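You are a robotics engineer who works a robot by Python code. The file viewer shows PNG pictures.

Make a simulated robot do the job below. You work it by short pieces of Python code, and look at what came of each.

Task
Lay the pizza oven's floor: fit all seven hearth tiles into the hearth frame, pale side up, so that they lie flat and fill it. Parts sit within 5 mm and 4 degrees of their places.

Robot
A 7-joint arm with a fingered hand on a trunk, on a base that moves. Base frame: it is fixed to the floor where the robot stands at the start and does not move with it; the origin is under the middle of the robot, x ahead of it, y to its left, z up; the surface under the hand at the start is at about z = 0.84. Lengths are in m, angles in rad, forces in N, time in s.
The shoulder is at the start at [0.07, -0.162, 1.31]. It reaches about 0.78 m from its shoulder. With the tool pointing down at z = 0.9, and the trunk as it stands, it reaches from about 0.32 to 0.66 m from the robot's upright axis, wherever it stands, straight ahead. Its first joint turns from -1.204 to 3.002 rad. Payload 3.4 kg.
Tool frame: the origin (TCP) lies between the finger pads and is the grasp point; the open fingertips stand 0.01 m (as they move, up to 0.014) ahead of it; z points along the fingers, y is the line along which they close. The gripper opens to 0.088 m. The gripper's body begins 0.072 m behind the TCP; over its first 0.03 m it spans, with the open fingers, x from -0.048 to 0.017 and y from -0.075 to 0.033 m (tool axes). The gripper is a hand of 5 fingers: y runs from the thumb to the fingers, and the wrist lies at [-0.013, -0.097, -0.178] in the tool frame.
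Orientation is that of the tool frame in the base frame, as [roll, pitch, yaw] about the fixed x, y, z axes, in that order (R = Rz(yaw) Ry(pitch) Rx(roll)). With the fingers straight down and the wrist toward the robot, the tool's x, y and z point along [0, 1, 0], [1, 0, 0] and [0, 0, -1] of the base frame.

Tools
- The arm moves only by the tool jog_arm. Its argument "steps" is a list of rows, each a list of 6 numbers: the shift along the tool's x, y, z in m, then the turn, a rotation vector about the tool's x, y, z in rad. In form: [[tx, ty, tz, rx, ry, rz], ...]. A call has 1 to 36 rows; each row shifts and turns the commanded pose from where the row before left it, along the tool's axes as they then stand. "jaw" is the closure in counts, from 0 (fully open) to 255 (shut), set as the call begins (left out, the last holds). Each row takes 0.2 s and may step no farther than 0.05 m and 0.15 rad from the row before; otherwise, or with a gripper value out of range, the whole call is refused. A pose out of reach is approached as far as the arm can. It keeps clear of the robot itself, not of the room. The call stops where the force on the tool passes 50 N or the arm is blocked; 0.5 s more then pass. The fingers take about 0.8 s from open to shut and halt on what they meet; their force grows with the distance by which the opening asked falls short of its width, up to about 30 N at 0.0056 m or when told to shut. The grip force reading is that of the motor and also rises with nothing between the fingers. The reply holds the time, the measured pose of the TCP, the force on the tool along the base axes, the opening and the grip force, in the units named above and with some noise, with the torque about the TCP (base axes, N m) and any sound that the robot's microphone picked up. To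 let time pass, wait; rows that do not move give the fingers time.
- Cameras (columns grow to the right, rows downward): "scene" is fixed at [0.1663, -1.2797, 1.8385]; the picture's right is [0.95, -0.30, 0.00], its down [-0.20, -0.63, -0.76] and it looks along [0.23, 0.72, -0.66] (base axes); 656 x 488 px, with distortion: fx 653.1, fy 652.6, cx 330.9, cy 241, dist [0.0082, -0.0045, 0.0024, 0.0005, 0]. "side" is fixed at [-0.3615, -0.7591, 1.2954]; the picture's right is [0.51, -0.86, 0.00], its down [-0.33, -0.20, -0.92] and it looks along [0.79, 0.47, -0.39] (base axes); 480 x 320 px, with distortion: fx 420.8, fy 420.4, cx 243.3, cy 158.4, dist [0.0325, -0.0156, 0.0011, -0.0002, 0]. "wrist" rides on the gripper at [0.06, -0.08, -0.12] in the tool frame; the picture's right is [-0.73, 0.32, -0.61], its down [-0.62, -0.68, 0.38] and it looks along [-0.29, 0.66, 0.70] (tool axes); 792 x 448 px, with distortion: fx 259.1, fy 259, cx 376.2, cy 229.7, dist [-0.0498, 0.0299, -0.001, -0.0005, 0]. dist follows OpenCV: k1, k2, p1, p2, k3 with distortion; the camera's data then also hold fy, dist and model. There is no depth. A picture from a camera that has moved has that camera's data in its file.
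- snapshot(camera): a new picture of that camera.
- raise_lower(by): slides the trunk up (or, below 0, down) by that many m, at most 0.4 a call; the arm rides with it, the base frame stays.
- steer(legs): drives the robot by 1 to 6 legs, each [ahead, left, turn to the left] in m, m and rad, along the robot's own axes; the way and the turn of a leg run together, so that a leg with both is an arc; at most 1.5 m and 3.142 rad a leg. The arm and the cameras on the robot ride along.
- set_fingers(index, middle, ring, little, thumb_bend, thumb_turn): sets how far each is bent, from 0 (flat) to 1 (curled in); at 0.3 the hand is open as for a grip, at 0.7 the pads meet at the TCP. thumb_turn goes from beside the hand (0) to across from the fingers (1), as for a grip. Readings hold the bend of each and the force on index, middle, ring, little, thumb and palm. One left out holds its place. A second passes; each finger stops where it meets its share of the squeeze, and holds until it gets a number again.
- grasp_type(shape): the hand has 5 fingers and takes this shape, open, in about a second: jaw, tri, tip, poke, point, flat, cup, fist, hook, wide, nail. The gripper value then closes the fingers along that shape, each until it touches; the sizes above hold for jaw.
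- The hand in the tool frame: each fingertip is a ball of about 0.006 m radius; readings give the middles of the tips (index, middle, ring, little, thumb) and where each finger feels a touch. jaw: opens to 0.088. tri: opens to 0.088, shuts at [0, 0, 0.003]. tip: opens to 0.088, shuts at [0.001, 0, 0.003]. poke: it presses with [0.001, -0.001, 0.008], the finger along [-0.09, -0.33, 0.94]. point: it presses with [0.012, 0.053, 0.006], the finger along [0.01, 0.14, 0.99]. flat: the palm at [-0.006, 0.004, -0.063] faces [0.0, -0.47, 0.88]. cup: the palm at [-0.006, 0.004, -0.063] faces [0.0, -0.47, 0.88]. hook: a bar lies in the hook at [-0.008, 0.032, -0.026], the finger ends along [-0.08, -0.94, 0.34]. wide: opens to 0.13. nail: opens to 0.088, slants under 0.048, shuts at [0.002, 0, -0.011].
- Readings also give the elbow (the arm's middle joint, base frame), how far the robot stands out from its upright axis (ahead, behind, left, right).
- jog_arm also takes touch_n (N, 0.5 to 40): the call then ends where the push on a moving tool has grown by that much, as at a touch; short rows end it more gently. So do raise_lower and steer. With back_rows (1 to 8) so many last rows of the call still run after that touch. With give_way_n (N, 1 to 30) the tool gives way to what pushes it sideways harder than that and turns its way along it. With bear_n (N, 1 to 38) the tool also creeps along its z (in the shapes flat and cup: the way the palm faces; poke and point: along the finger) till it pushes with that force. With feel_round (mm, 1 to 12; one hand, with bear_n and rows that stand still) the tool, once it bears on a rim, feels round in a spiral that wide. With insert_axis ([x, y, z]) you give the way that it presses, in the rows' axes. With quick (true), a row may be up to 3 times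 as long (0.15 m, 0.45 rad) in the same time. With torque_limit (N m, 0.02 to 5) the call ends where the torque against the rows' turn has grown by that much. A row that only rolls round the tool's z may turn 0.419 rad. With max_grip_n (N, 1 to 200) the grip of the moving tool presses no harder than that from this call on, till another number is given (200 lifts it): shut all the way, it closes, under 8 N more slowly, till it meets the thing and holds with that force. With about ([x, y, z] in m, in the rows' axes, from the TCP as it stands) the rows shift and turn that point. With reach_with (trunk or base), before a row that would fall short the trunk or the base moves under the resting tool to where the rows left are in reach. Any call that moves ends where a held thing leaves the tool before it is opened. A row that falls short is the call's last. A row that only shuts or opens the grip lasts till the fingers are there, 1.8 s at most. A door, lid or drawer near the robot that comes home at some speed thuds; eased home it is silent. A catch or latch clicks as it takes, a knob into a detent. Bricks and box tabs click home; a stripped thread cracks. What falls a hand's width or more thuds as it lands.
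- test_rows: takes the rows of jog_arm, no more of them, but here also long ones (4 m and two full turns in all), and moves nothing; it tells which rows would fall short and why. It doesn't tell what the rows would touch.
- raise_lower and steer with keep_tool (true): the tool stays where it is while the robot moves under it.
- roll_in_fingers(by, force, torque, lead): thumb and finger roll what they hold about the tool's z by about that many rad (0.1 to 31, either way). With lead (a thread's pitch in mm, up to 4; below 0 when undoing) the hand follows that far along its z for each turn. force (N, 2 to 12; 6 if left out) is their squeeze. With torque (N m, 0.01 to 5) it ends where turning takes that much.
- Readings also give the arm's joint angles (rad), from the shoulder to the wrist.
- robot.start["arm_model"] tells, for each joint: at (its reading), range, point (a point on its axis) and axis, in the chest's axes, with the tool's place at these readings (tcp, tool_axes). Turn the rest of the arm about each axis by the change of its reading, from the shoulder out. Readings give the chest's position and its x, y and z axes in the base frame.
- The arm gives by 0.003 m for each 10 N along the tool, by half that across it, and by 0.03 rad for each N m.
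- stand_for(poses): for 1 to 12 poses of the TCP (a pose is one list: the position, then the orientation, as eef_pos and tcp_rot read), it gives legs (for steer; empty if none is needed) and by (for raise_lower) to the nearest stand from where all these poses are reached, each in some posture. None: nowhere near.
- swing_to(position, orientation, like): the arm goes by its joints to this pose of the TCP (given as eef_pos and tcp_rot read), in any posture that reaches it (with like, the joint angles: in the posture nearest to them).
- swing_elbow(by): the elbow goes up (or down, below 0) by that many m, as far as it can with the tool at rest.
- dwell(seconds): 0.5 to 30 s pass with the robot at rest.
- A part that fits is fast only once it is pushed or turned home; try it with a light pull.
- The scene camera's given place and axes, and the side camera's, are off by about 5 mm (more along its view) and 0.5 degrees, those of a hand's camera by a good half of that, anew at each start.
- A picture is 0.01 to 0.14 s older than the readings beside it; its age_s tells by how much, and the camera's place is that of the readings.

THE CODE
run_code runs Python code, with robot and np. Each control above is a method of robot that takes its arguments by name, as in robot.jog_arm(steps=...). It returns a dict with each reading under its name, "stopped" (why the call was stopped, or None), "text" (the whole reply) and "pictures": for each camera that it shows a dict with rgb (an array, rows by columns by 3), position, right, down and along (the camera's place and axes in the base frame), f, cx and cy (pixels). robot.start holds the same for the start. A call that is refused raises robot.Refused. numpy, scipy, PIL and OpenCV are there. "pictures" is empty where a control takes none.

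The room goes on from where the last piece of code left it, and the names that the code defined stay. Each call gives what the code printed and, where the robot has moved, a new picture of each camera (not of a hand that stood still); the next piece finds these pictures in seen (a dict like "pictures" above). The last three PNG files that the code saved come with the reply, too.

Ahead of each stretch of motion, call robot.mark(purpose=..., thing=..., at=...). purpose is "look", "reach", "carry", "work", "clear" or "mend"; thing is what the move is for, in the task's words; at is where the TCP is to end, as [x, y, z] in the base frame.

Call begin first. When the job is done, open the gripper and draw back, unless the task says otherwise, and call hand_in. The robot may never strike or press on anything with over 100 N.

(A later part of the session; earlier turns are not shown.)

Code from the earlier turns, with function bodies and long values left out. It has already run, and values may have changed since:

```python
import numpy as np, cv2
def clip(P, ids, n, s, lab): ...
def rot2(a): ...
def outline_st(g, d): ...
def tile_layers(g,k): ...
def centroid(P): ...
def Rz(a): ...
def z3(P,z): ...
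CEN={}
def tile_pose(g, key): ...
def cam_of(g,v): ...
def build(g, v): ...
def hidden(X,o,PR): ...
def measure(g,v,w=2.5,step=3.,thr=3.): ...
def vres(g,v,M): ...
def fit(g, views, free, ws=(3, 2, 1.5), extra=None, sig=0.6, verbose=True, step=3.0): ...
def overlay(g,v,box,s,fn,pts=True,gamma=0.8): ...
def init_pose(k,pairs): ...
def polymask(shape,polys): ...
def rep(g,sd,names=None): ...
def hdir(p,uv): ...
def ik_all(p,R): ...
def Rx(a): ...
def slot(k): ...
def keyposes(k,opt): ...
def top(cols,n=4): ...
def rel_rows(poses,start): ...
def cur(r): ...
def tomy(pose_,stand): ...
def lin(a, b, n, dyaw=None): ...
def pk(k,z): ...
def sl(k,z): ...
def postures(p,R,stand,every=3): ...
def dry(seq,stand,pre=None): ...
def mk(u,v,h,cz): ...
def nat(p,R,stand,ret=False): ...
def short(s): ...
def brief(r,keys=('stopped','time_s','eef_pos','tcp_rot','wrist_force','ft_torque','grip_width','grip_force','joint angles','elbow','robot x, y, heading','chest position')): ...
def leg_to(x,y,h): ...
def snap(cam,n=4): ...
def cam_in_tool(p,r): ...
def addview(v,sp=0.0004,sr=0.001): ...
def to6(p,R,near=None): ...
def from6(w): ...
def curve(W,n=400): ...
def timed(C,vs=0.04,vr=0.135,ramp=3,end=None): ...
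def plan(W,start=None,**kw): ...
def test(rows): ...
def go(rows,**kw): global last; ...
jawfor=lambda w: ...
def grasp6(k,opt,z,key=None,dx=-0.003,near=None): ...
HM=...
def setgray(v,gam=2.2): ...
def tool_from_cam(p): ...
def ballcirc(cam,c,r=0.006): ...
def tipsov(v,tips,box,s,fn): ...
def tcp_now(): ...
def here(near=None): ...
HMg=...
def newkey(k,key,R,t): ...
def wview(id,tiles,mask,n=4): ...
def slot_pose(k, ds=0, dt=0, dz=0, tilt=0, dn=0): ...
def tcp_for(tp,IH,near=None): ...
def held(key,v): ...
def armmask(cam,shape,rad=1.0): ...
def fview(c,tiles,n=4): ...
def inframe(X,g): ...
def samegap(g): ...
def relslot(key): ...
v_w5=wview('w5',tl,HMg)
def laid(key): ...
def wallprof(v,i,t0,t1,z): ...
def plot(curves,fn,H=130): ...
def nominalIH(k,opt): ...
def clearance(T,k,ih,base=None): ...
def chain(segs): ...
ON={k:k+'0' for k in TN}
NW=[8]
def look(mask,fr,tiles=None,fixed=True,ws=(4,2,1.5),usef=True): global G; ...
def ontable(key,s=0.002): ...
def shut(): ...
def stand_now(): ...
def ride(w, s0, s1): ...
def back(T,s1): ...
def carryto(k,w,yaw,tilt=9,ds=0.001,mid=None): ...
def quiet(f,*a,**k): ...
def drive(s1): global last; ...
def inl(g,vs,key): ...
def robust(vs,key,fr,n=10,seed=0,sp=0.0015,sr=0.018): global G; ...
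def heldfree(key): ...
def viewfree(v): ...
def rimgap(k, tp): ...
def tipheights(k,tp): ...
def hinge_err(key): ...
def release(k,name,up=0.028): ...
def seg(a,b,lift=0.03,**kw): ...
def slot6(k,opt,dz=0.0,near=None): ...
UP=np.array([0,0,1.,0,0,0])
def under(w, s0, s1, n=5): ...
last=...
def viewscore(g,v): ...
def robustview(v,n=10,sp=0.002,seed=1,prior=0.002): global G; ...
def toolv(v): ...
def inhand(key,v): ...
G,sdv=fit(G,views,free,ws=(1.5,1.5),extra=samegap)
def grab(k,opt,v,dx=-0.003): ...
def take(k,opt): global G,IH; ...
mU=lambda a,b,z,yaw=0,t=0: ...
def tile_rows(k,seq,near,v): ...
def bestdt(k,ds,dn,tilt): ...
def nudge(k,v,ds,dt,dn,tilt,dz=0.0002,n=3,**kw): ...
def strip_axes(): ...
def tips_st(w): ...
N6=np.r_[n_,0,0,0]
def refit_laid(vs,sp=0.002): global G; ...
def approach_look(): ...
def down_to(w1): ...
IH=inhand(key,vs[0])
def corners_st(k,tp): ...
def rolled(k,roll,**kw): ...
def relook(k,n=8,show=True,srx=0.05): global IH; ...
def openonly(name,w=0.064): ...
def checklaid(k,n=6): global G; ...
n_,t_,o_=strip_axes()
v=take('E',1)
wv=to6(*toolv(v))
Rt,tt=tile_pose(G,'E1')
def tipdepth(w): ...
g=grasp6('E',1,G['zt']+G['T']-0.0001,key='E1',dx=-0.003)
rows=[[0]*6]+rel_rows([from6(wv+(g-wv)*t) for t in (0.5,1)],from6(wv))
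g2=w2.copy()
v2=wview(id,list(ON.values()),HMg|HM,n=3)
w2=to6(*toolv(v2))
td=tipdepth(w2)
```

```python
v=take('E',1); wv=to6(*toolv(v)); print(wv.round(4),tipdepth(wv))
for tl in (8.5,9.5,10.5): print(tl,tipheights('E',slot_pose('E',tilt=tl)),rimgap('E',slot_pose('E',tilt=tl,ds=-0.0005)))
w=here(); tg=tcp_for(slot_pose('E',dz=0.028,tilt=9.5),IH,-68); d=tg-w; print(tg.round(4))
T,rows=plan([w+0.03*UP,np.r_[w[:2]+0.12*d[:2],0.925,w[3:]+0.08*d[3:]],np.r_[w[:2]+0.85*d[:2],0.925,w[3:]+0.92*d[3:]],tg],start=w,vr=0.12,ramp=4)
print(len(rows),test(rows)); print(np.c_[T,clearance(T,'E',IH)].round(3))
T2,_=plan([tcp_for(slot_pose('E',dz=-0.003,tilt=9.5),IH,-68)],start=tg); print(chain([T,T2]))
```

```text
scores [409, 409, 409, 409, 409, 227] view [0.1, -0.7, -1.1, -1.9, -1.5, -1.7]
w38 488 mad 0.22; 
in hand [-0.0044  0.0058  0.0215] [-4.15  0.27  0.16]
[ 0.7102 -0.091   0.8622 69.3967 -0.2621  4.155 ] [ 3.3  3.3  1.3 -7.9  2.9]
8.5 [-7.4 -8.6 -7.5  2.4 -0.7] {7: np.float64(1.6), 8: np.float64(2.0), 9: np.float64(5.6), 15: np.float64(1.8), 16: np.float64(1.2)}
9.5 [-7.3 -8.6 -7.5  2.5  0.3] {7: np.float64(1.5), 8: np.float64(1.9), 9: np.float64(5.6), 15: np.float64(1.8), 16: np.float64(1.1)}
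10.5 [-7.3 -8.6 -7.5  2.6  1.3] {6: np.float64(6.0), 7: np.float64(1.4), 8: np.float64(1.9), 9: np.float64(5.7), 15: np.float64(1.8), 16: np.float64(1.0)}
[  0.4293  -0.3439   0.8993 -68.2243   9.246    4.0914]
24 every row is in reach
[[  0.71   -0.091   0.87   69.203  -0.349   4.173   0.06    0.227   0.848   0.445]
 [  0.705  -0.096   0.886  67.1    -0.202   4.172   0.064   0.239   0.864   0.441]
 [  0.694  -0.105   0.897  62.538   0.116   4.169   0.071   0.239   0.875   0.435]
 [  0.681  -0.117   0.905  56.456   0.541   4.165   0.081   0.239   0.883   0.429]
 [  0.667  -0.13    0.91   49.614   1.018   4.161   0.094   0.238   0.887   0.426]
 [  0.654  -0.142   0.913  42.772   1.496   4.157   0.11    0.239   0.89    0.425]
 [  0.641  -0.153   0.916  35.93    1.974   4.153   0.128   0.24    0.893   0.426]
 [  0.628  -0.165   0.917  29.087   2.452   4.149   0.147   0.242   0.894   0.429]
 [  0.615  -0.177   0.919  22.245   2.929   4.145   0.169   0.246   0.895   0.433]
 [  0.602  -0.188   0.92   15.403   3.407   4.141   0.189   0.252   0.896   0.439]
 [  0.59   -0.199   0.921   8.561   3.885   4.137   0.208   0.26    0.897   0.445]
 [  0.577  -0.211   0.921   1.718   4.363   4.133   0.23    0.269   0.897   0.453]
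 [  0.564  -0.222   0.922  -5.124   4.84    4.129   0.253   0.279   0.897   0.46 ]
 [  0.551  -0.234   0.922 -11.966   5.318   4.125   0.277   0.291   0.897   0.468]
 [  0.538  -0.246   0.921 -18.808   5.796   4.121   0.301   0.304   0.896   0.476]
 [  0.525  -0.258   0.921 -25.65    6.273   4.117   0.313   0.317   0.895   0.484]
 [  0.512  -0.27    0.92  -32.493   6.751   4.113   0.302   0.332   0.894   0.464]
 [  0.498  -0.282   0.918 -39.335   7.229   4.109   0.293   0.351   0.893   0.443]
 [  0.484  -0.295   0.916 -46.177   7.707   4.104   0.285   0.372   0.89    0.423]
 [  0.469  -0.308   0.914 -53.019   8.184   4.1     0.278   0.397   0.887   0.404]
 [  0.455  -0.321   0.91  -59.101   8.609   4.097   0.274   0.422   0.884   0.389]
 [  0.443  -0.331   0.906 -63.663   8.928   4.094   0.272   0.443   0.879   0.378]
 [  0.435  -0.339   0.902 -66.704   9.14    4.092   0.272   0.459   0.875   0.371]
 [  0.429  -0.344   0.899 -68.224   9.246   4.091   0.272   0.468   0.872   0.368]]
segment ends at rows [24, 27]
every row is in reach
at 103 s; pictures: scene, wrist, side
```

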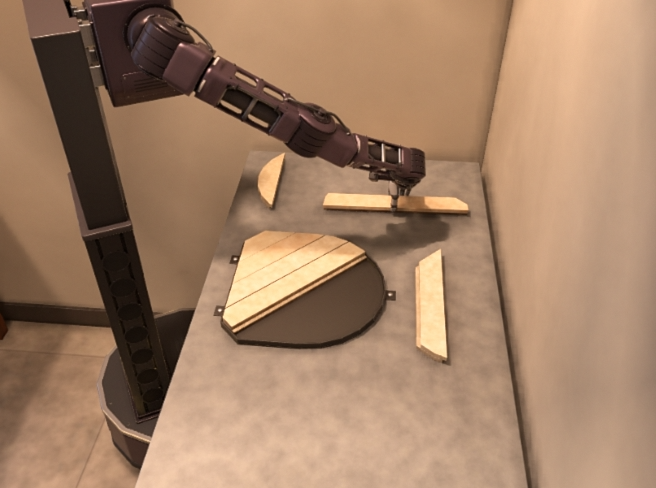

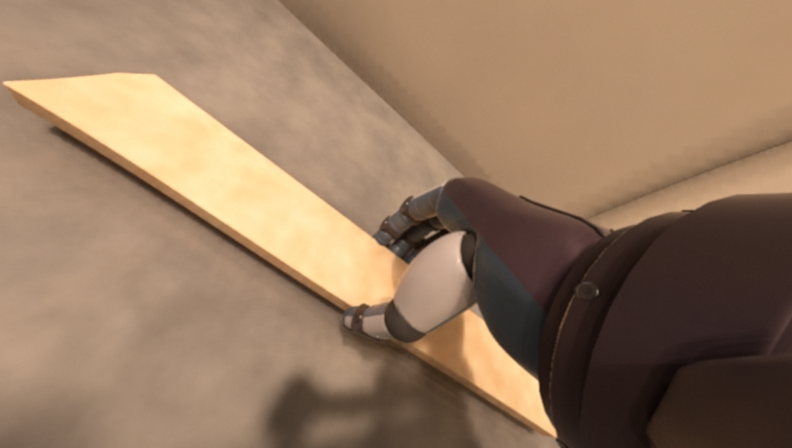

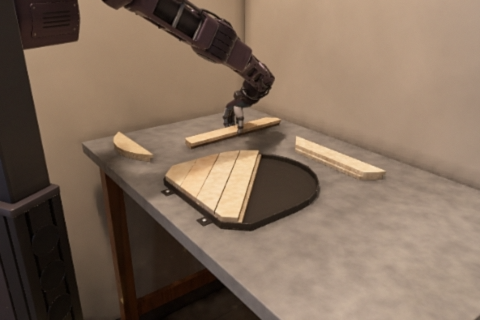

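```python
robot.mark(purpose='carry',thing='fifth hearth tile',at=[float(x) for x in tcp_for(slot_pose('E',tilt=9.5),IH,-68)[:3]])
go(rows); print(last['finger forces'],last['fingertips'],last['touch'])
held('E2',IH) if False else None
```

```text
stopped None | time_s 108.9 | eef_pos [0.4279, -0.3411, 0.9005] | tcp_rot [-2.973, -0.067, 0.371] | wrist_force [0.5, -0.6, -7.7] | ft_torque [0.03, -0.01, -0.03] | grip_width 0.035 | grip_force 29.8 | joint angles [0.384, 1.564, -1.414, 2.072, 0.365, -1.009, 2.492] | elbow [0.2685, -0.4028, 1.2983] | robot x, y, heading [0.1333, 0.0567, 0.105] | chest position [0.1339, 0.0552, 1.3251]
[15.8, 10.0, 4.2, 0.0, 28.9, 0.0] [[0.0059, 0.0281, 0.0024], [-0.0092, 0.0283, 0.0042], [-0.0228, 0.0293, 0.0003], [-0.0358, 0.0237, -0.0102], [0.0, -0.0271, 0.0032]] [[0.0046, 0.0241, 0.0032], [-0.0098, 0.0246, 0.0042], [-0.0231, 0.0244, -0.0003], None, [0.0002, -0.0243, 0.0033]]
at 109 s; pictures: scene, wrist, side
```

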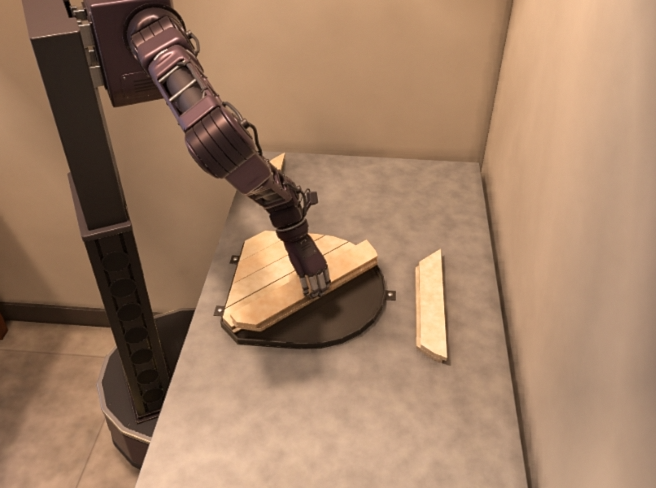

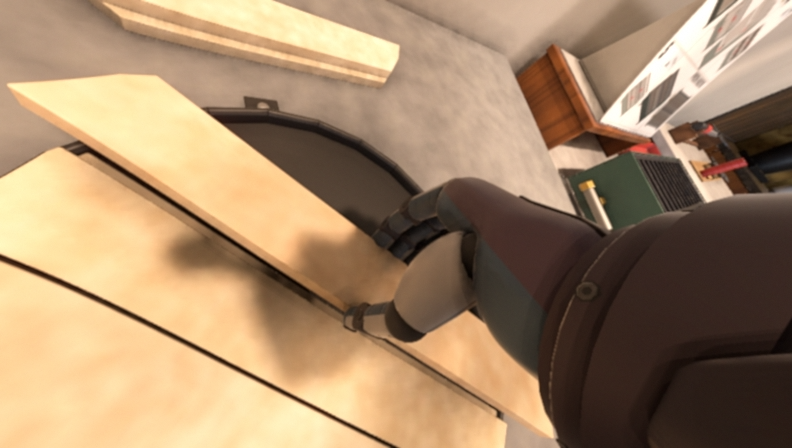

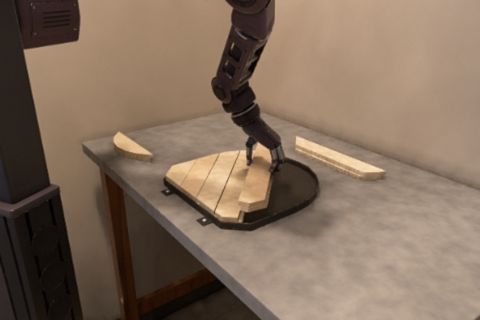

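```python
vs=relook('E',n=12)
```

```text
scores [514, 514, 514, 514, 514, 497, 223, 223, 223, 210, 205, 164]
w39 927 mad 0.25; sc 246 mad 0.11; sd 199 mad 0.08; 
in hand [-0.005   0.0058  0.0219] change mm [-0.6 -0.   0.4] [ 0.1  -1.22 -0.31] view [0.2, -0.8, 1.2, -0.1, -1.1, -2.5]
E2 hinge ds,dt,dz mm [-2.9 -0.7 29.5] yaw -0.45 roll -0.06 tilt 8.86 rim None tips [22.  19.1 21.8 32.2 30.2]
at 109 s; pictures: a.png
```

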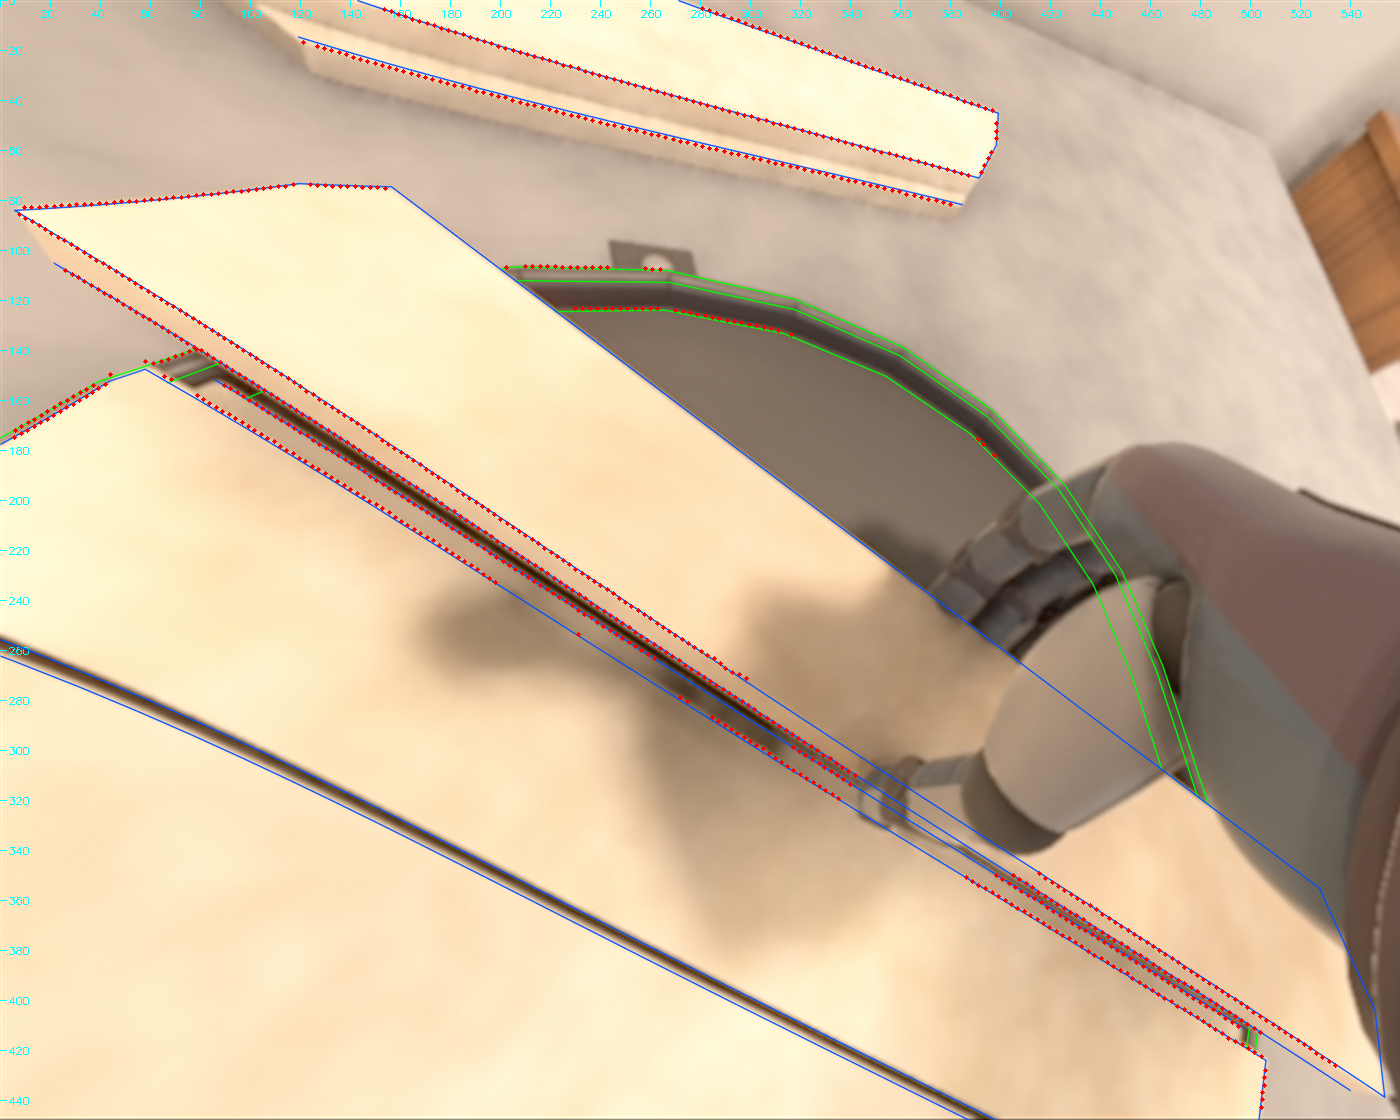

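```python
def joint(vs,key,sp=0.0015):
    global G,IH
    fr={key+c:(G[key+c],s) for c,s in zip(['x','y','z','n','rx','ry'],[.003,.003,.002,.03,.04,.02])}
    fr.update({k_:(0,0.0009 if int(k_[-1])<3 else 0.0012) for k_ in viewfree(vs[0])})
    for t in vs[0]['tiles']:
        if t[1]=='9': fr.update({t+'x':(G[t+'x'],sp),t+'y':(G[t+'y'],sp),t+'n':(G[t+'n'],.005)})
    G,s_=fit(G,vs,fr,ws=(2.5,1.5,1.5)); IH=inhand(key,vs[0])
    for t in vs[0]['tiles']:
        if t[1]=='9': relslot(t)
    print(IH[1].round(4)); hinge_err(key)
joint(vs,'E2'); overlay(G,vs[0],(0,60,330,330),4.2,'a.png',gamma=0.6)
for ds in(-0.001,-0.0005,0,0.0005): dt=bestdt('E',ds,0,10.5)
```

```text
w39 935 mad 0.24; sc 246 mad 0.13; sd 199 mad 0.07; 
A9 ds,dt,dz mm [-1.1  0.6  0. ] rot(n,t,z) deg [ 0.    0.   -0.44]
B9 ds,dt,dz mm [-1.7  0.2  0. ] rot(n,t,z) deg [ 0.    0.   -0.02]
C9 ds,dt,dz mm [-1.5  0.7  0. ] rot(n,t,z) deg [ 0.    0.   -0.27]
D9 ds,dt,dz mm [-1.8 -0.4  0. ] rot(n,t,z) deg [ 0.    0.   -0.29]
[-0.004   0.0062  0.0231]
E2 hinge ds,dt,dz mm [-3.7 -0.1 28.4] yaw -0.53 roll -0.02 tilt 8.91 rim None tips [22.2 19.4 22.1 32.5 30.4]
dt 0.25 {7: np.float64(1.4), 8: np.float64(1.7), 9: np.float64(5.3), 15: np.float64(2.0), 16: np.float64(1.5)} {7: np.float64(2.2), 8: np.float64(2.0), 9: np.float64(3.3), 15: np.float64(2.0), 16: np.float64(3.0)} tips [-6.2 -9.  -6.4  4.1  3.5]
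dt 0.25 {6: np.float64(5.8), 7: np.float64(1.2), 8: np.float64(1.7), 9: np.float64(5.4), 15: np.float64(2.0), 16: np.float64(1.1)} {7: np.float64(2.0), 8: np.float64(1.9), 9: np.float64(3.3), 15: np.float64(2.0), 16: np.float64(2.6)} tips [-6.2 -9.  -6.4  4.1  3.5]
dt 0.25 {6: np.float64(5.5), 7: np.float64(1.0), 8: np.float64(1.6), 9: np.float64(5.5), 15: np.float64(2.0), 16: np.float64(0.8)} {7: np.float64(1.9), 8: np.float64(1.8), 9: np.float64(3.4), 15: np.float64(2.0), 16: np.float64(2.3)} tips [-6.2 -9.  -6.4  4.1  3.5]
dt 0.5 {6: np.float64(5.0), 7: np.float64(0.6), 8: np.float64(1.3), 9: np.float64(5.3), 15: np.float64(2.3), 16: np.float64(0.6)} {7: np.float64(1.4), 8: np.float64(1.5), 9: np.float64(3.2), 15: np.float64(2.3), 16: np.float64(2.1)} tips [-6.2 -9.  -6.4  4.1  3.5]
at 109 s; pictures: a.png
```

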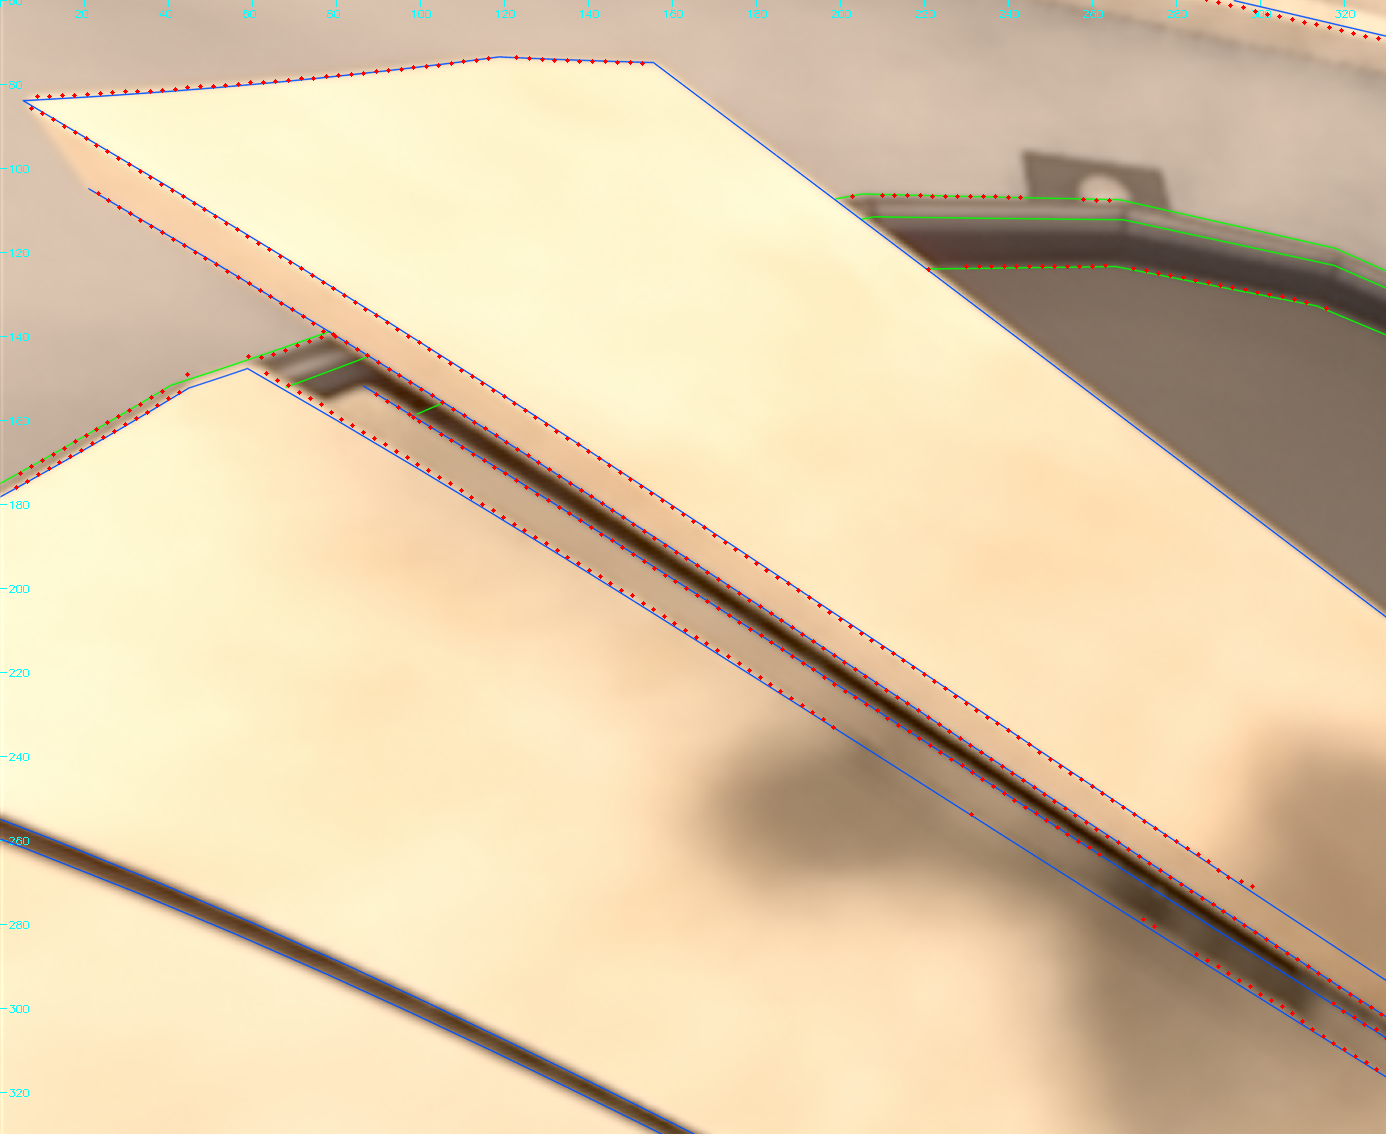

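```python
ds,dt,dn,tl=-0.0012,0.00025,-0.15,10
print(rimgap('E',slot_pose('E',ds=ds,dt=dt,dn=dn,tilt=tl)),tipheights('E',slot_pose('E',ds=ds,dt=dt,dn=dn,tilt=tl)))
seq=[dict(ds=-0.002,dt=dt,dz=0.024,tilt=9.5,dn=dn)]+[dict(ds=ds,dt=dt,dz=z,tilt=tl,dn=dn) for z in(0.019,0.014,0.010,0.006,0.003,0.001,-0.0005,-0.002,-0.003)]
T,rows=tile_rows('E',seq,-68,vs[0]); print(np.round(rows,4))
go(rows,touch_n=3); print(last['finger forces'],last['touch']); print(last['text'].split('\n')[0:3])
vs=relook('E',n=12)
```

```text
{7: np.float64(1.4), 8: np.float64(1.7), 9: np.float64(5.3), 15: np.float64(2.0), 16: np.float64(1.9)} [-6.2 -9.  -6.4  4.1  3. ]
[[-0.0002  0.0027  0.0037  0.0108 -0.0007 -0.0059]
 [-0.0003  0.0019  0.0045  0.0087  0.      0.0006]
 [-0.0004  0.0009  0.0049  0.      0.      0.    ]
 [-0.0003  0.0008  0.0039  0.      0.      0.    ]
 [-0.0003  0.0008  0.0039  0.      0.      0.    ]
 [-0.0002  0.0006  0.0029  0.      0.      0.    ]
 [-0.0001  0.0004  0.002   0.      0.      0.    ]
 [-0.0001  0.0003  0.0015  0.      0.      0.    ]
 [-0.0001  0.0003  0.0015  0.      0.      0.    ]
 [-0.0001  0.0002  0.001   0.      0.      0.    ]]
stopped stopped in row 10: the force on the tool changed by as much as was asked; the commanded pose now lies on the row's line, as far along as the tool got | time_s 111.3 | eef_pos [0.4293, -0.344, 0.8725] | tcp_rot [-2.96, -0.07, 0.38] | wrist_force [0.7, -0.7, -7.1] | ft_torque [0.01, 0.01, 0.03] | grip_width 0.0354 | grip_force 29.6 | joint angles [0.358, 1.499, -1.428, 1.972, 0.333, -0.949, 2.501] | elbow [0.2739, -0.3977, 1.2803] | robot x, y, heading [0.1333, 0.0567, 0.105] | chest position [0.1338, 0.0552, 1.3251]
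[16.2, 9.9, 4.2, 0.0, 29.0, 0.0] [[0.0049, 0.0248, 0.0037], [-0.0093, 0.025, 0.003], [-0.0237, 0.0251, -0.0004], None, [-0.0002, -0.0239, 0.0034]]
['time_s: 111.3', 'eef_pos: [0.4293, -0.344, 0.8725]', 'tcp_rot: [-2.96, -0.07, 0.38]']
scores [371, 371, 371, 371, 366, 366, 366, 311, 267, 266, 239, 215]
w40 600 mad 0.15; sc 261 mad 0.13; sd 202 mad 0.08; 
in hand [-0.0041  0.0061  0.0236] change mm [-0.1 -0.1  0.5] [ 0.08  0.58 -0.68] view [-0.0, 0.2, -1.9, 0.7, -0.6, -0.5]
E2 hinge ds,dt,dz mm [-1.5 -1.   0.2] yaw -0.73 roll -0.14 tilt 10.23 rim {7: np.float64(1.8), 8: np.float64(2.2), 15: np.float64(1.2), 16: np.float64(2.3)} tips [-5.2 -6.8 -5.4  5.1  3.6]
at 111 s; pictures: scene, wrist, side, a.png
```

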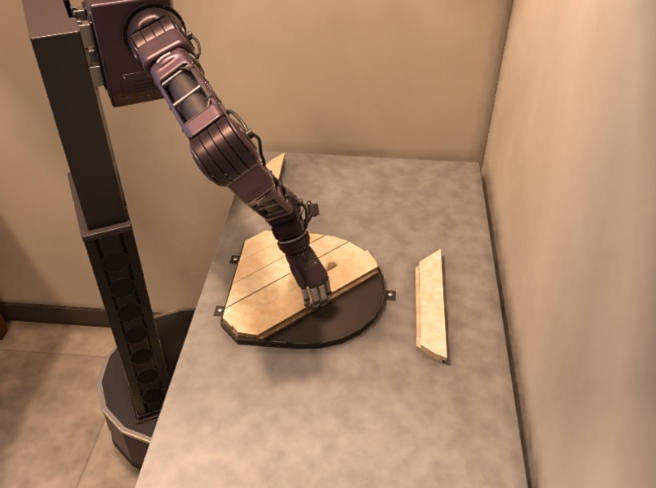

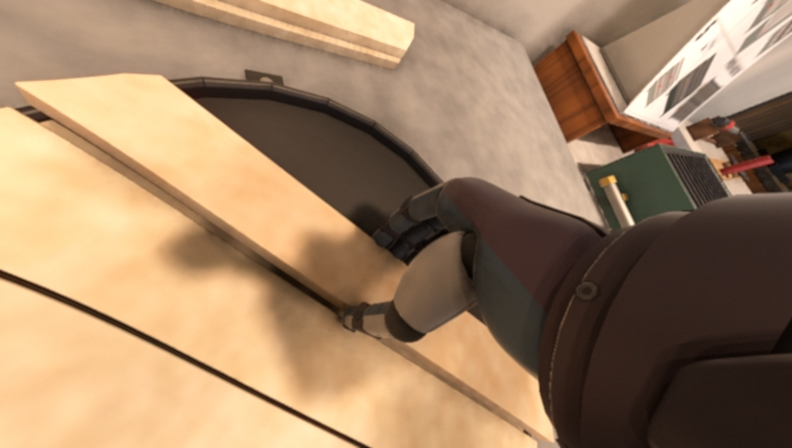

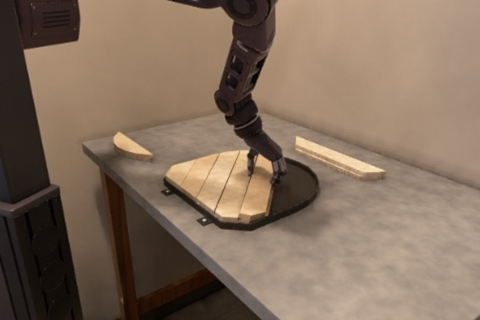

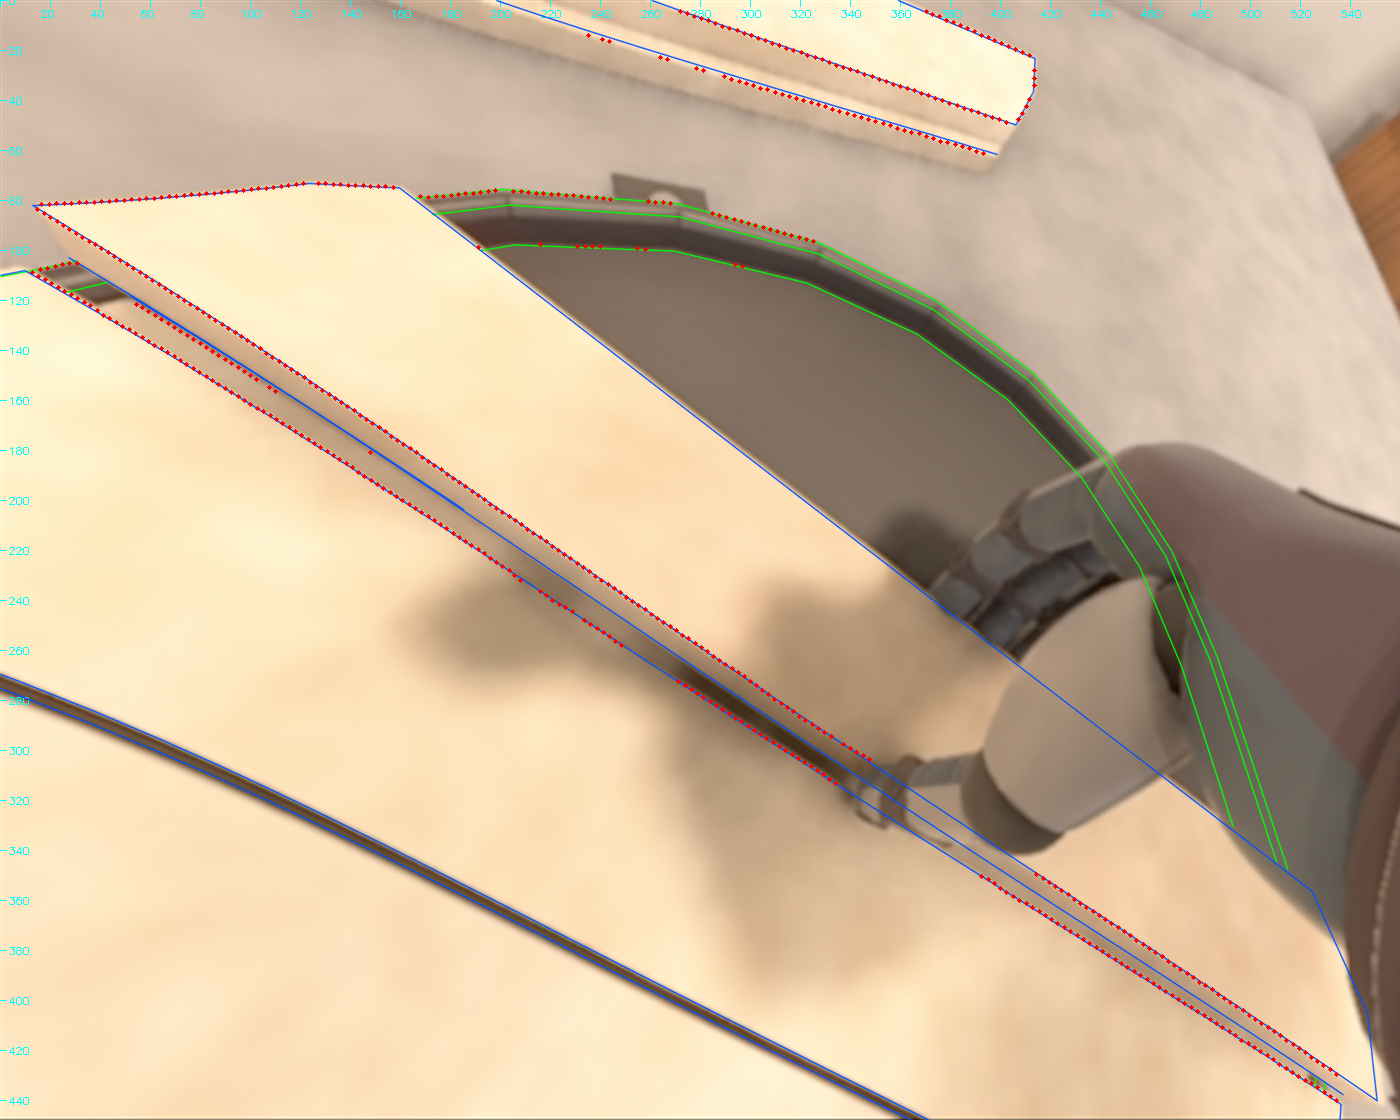

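```python
openonly('fifth hearth tile'); vs,(d,rv)=checklaid('E'); print((tips_st(to6(*toolv(vs[0])))*1000).round(1))
```

```text
stopped None | time_s 112.5 | eef_pos [0.4298, -0.3443, 0.8725] | tcp_rot [-2.96, -0.066, 0.38] | wrist_force [-0.4, 0.0, -0.8] | ft_torque [0.04, 0.01, 0.02] | grip_width 0.0648 | grip_force 0.1 | joint angles [0.358, 1.497, -1.426, 1.967, 0.337, -0.948, 2.498] | elbow [0.2739, -0.3977, 1.2803] | robot x, y, heading [0.1333, 0.0567, 0.105] | chest position [0.1326, 0.0561, 1.3249]
[0.0, 0.0, 0.0, 0.0, 0.1, 0.0] []
[568, 568, 568, 568, 568, 568]
w41 235 mad 0.13; sc 246 mad 0.13; sd 191 mad 0.08; 
A9 ds,dt,dz mm [-1.1  0.6  0. ] rot(n,t,z) deg [ 0.    0.   -0.44]
B9 ds,dt,dz mm [-1.7  0.2  0. ] rot(n,t,z) deg [ 0.    0.   -0.02]
C9 ds,dt,dz mm [-1.5  0.7  0. ] rot(n,t,z) deg [ 0.    0.   -0.27]
D9 ds,dt,dz mm [-1.7 -0.3  0. ] rot(n,t,z) deg [ 0.    0.   -0.27]
E9 ds,dt,dz mm [ 1.  -0.2 -0.3] rot(n,t,z) deg [-0.05 -0.04 -0.34]
[[ 69.3  -9.4  -2.3]
 [ 70.3 -23.4  -2.3]
 [ 69.6 -37.8  -1.6]
 [ 70.7 -50.3  10. ]
 [ -5.8 -14.4  13.5]]
at 112 s; pictures: scene, wrist, side, a.png, b.png, c.png
```

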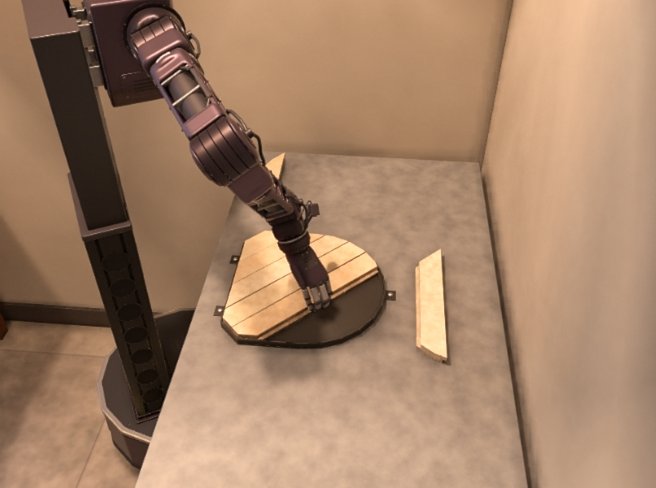

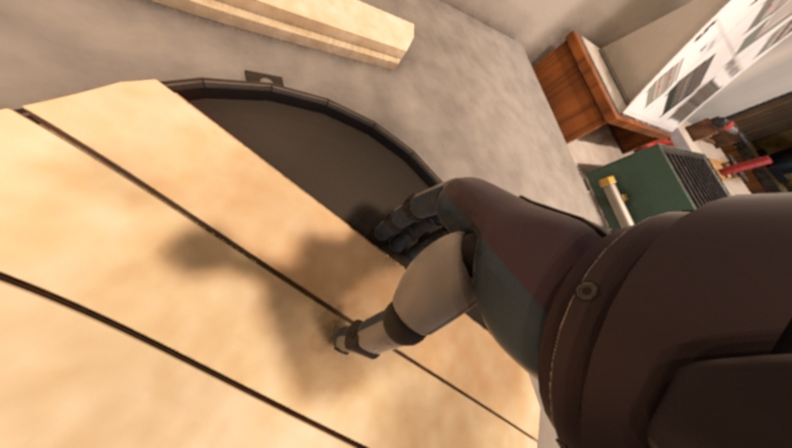

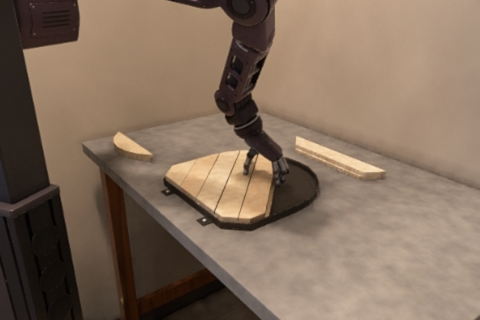

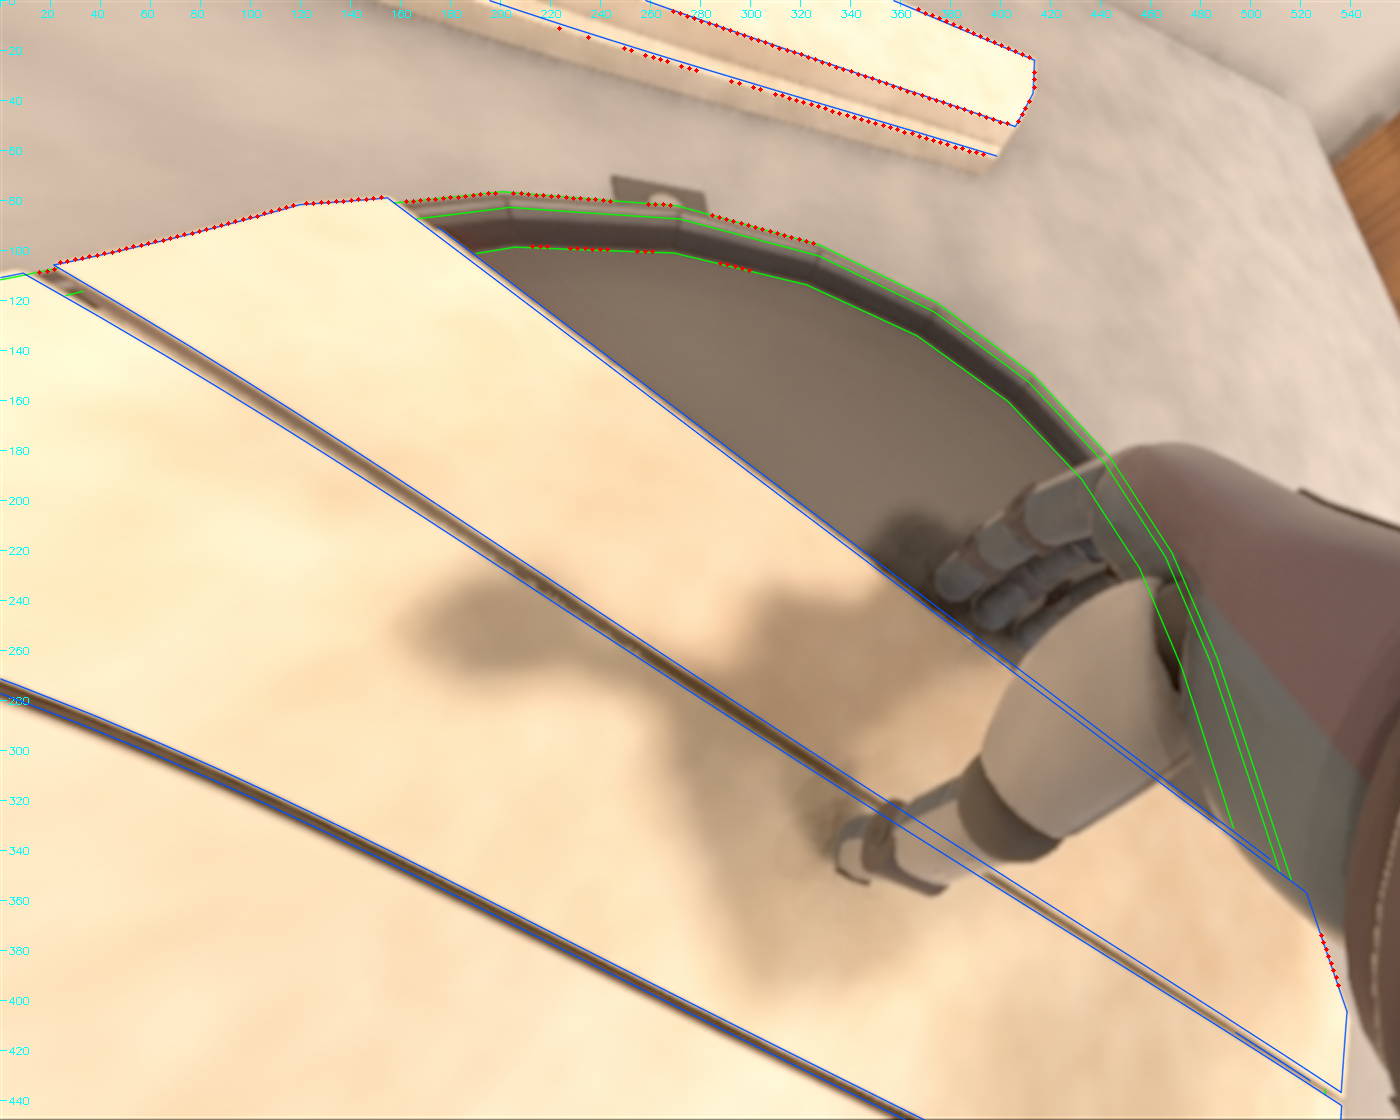

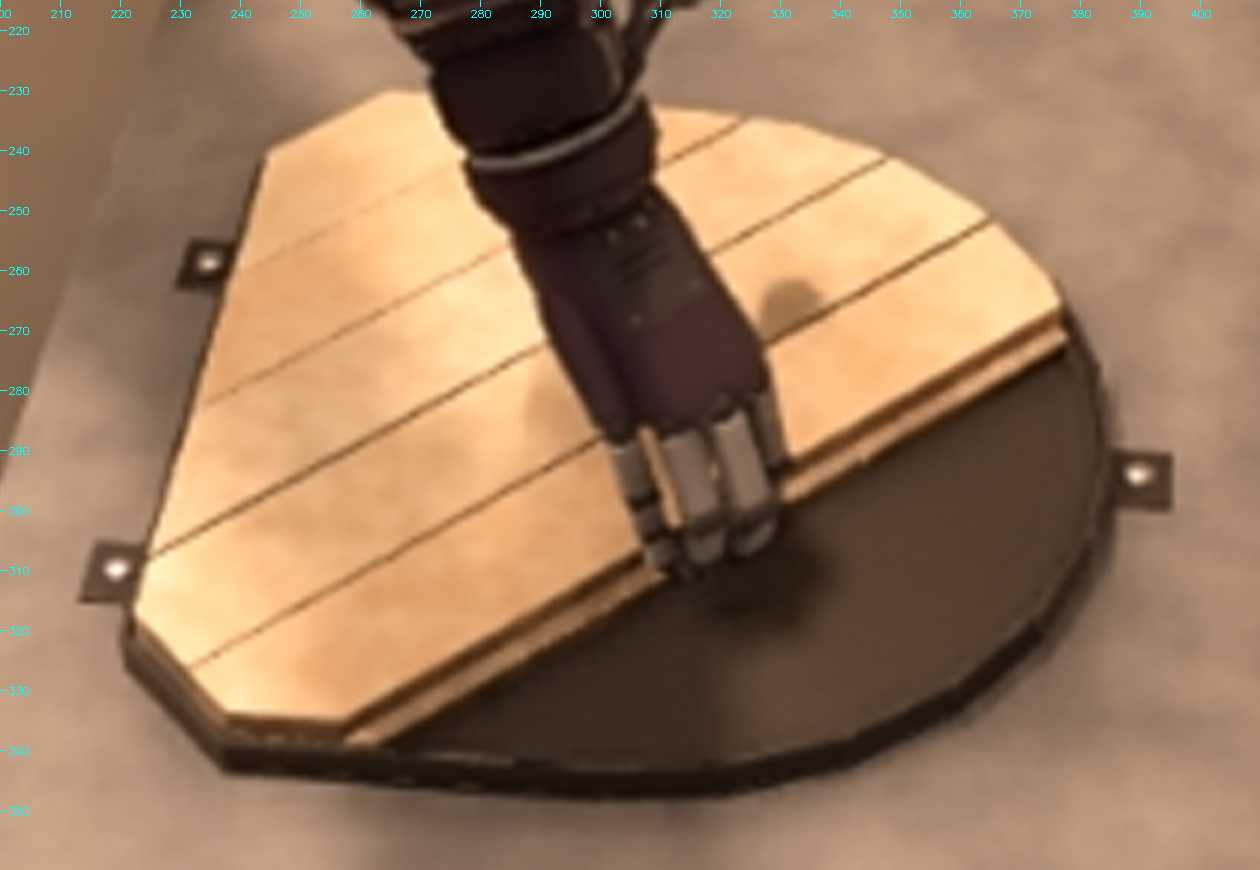

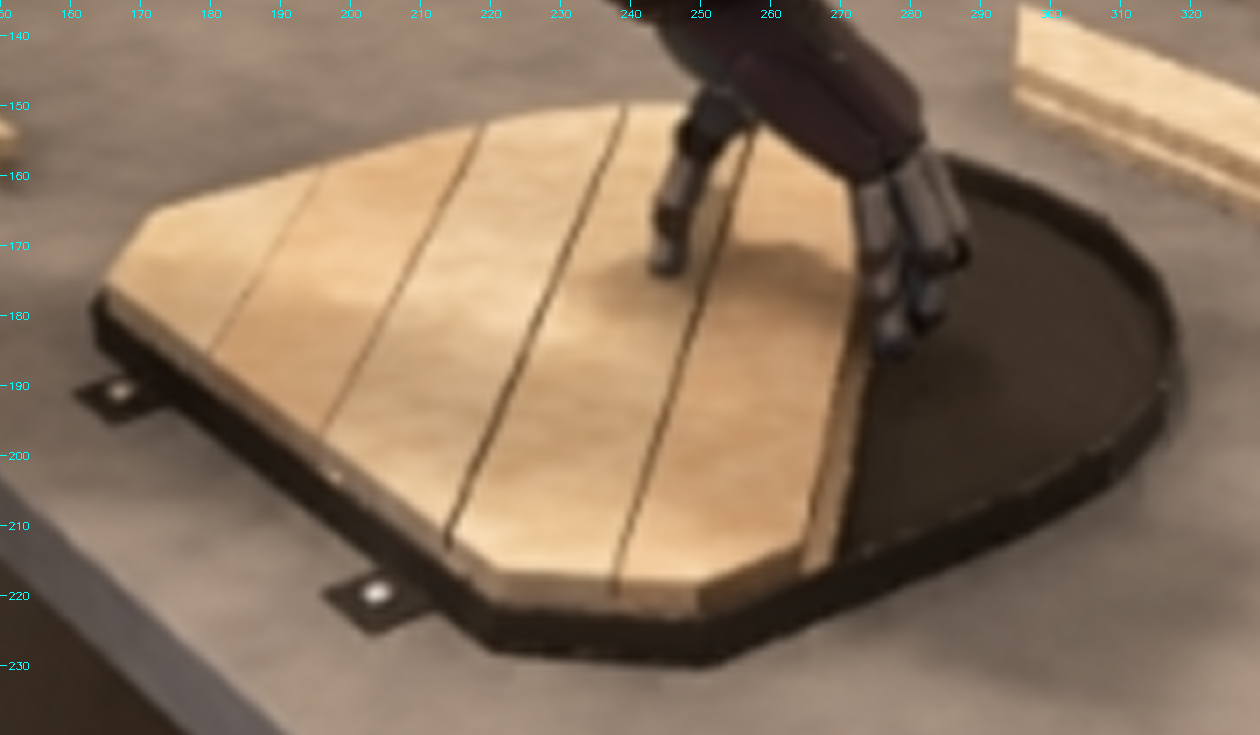

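```python
Rt,tt=tile_pose(G,'E9'); (Pt,_),(Pb,_)=tile_layers(G,'E'); face=(tt-o_)@n_+Pt[:,0].max()-CEN['E'][0]; print('face',face,'centroid t',(tt-o_)@t_)
wv=to6(*toolv(vs[0])); tp=tips_st(wv); gap=tp[:3,0].min()-0.0058-face; print('gap',gap)
mv=gap+0.0025+0.0025
tg=wv-mv*N6
robot.mark(purpose='work',thing='fifth hearth tile',at=[float(x) for x in tg[:3]])
rows=rel_rows([from6(wv+(tg-wv)*t) for t in (0.3,0.6,0.8,1.0)],from6(wv)); print(mv)
go(rows,touch_n=8); print(last['finger forces'],last['touch'])
vs,(d,rv)=checklaid('E'); print((tips_st(to6(*toolv(vs[0])))*1000).round(1))
```

```text
face 0.05566856376032601 centroid t -0.01704679344305005
gap 0.007802799637223322
0.012802799637223323
stopped None | time_s 113.8 | eef_pos [0.4254, -0.3334, 0.873] | tcp_rot [-2.964, -0.066, 0.38] | wrist_force [0.8, -3.0, 0.6] | ft_torque [-0.03, -0.02, -0.02] | grip_width 0.0653 | grip_force 0.1 | joint angles [0.351, 1.489, -1.426, 2.004, 0.316, -0.991, 2.524] | elbow [0.2732, -0.3983, 1.2766] | robot x, y, heading [0.1333, 0.0566, 0.105] | chest position [0.134, 0.0557, 1.3256]
[0.9, 1.2, 0.8, 0.0, 0.0, 0.0] [[0.0052, 0.0347, 0.0045], [-0.009, 0.0345, 0.0038], [-0.0231, 0.0338, 0.0005], None, None]
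[665, 662, 560, 557, 534, 534]
w42 339 mad 0.10; sc 246 mad 0.14; sd 191 mad 0.07; 
A9 ds,dt,dz mm [-1.1  0.6  0. ] rot(n,t,z) deg [ 0.    0.   -0.44]
B9 ds,dt,dz mm [-1.7  0.2  0. ] rot(n,t,z) deg [ 0.    0.   -0.02]
C9 ds,dt,dz mm [-1.5  0.7  0. ] rot(n,t,z) deg [ 0.    0.   -0.27]
D9 ds,dt,dz mm [-1.7  0.   0. ] rot(n,t,z) deg [ 0.    0.   -0.24]
E9 ds,dt,dz mm [ 3.  -2.7  2.1] rot(n,t,z) deg [ 0.02 -0.12 -0.49]
[[ 60.2  -9.4  -0.8]
 [ 59.4 -23.4  -1.9]
 [ 60.2 -38.3  -1.1]
 [ 59.8 -50.1  10.4]
 [-16.7 -14.2  13.8]]
at 114 s; pictures: scene, wrist, side, a.png, b.png, c.png
```

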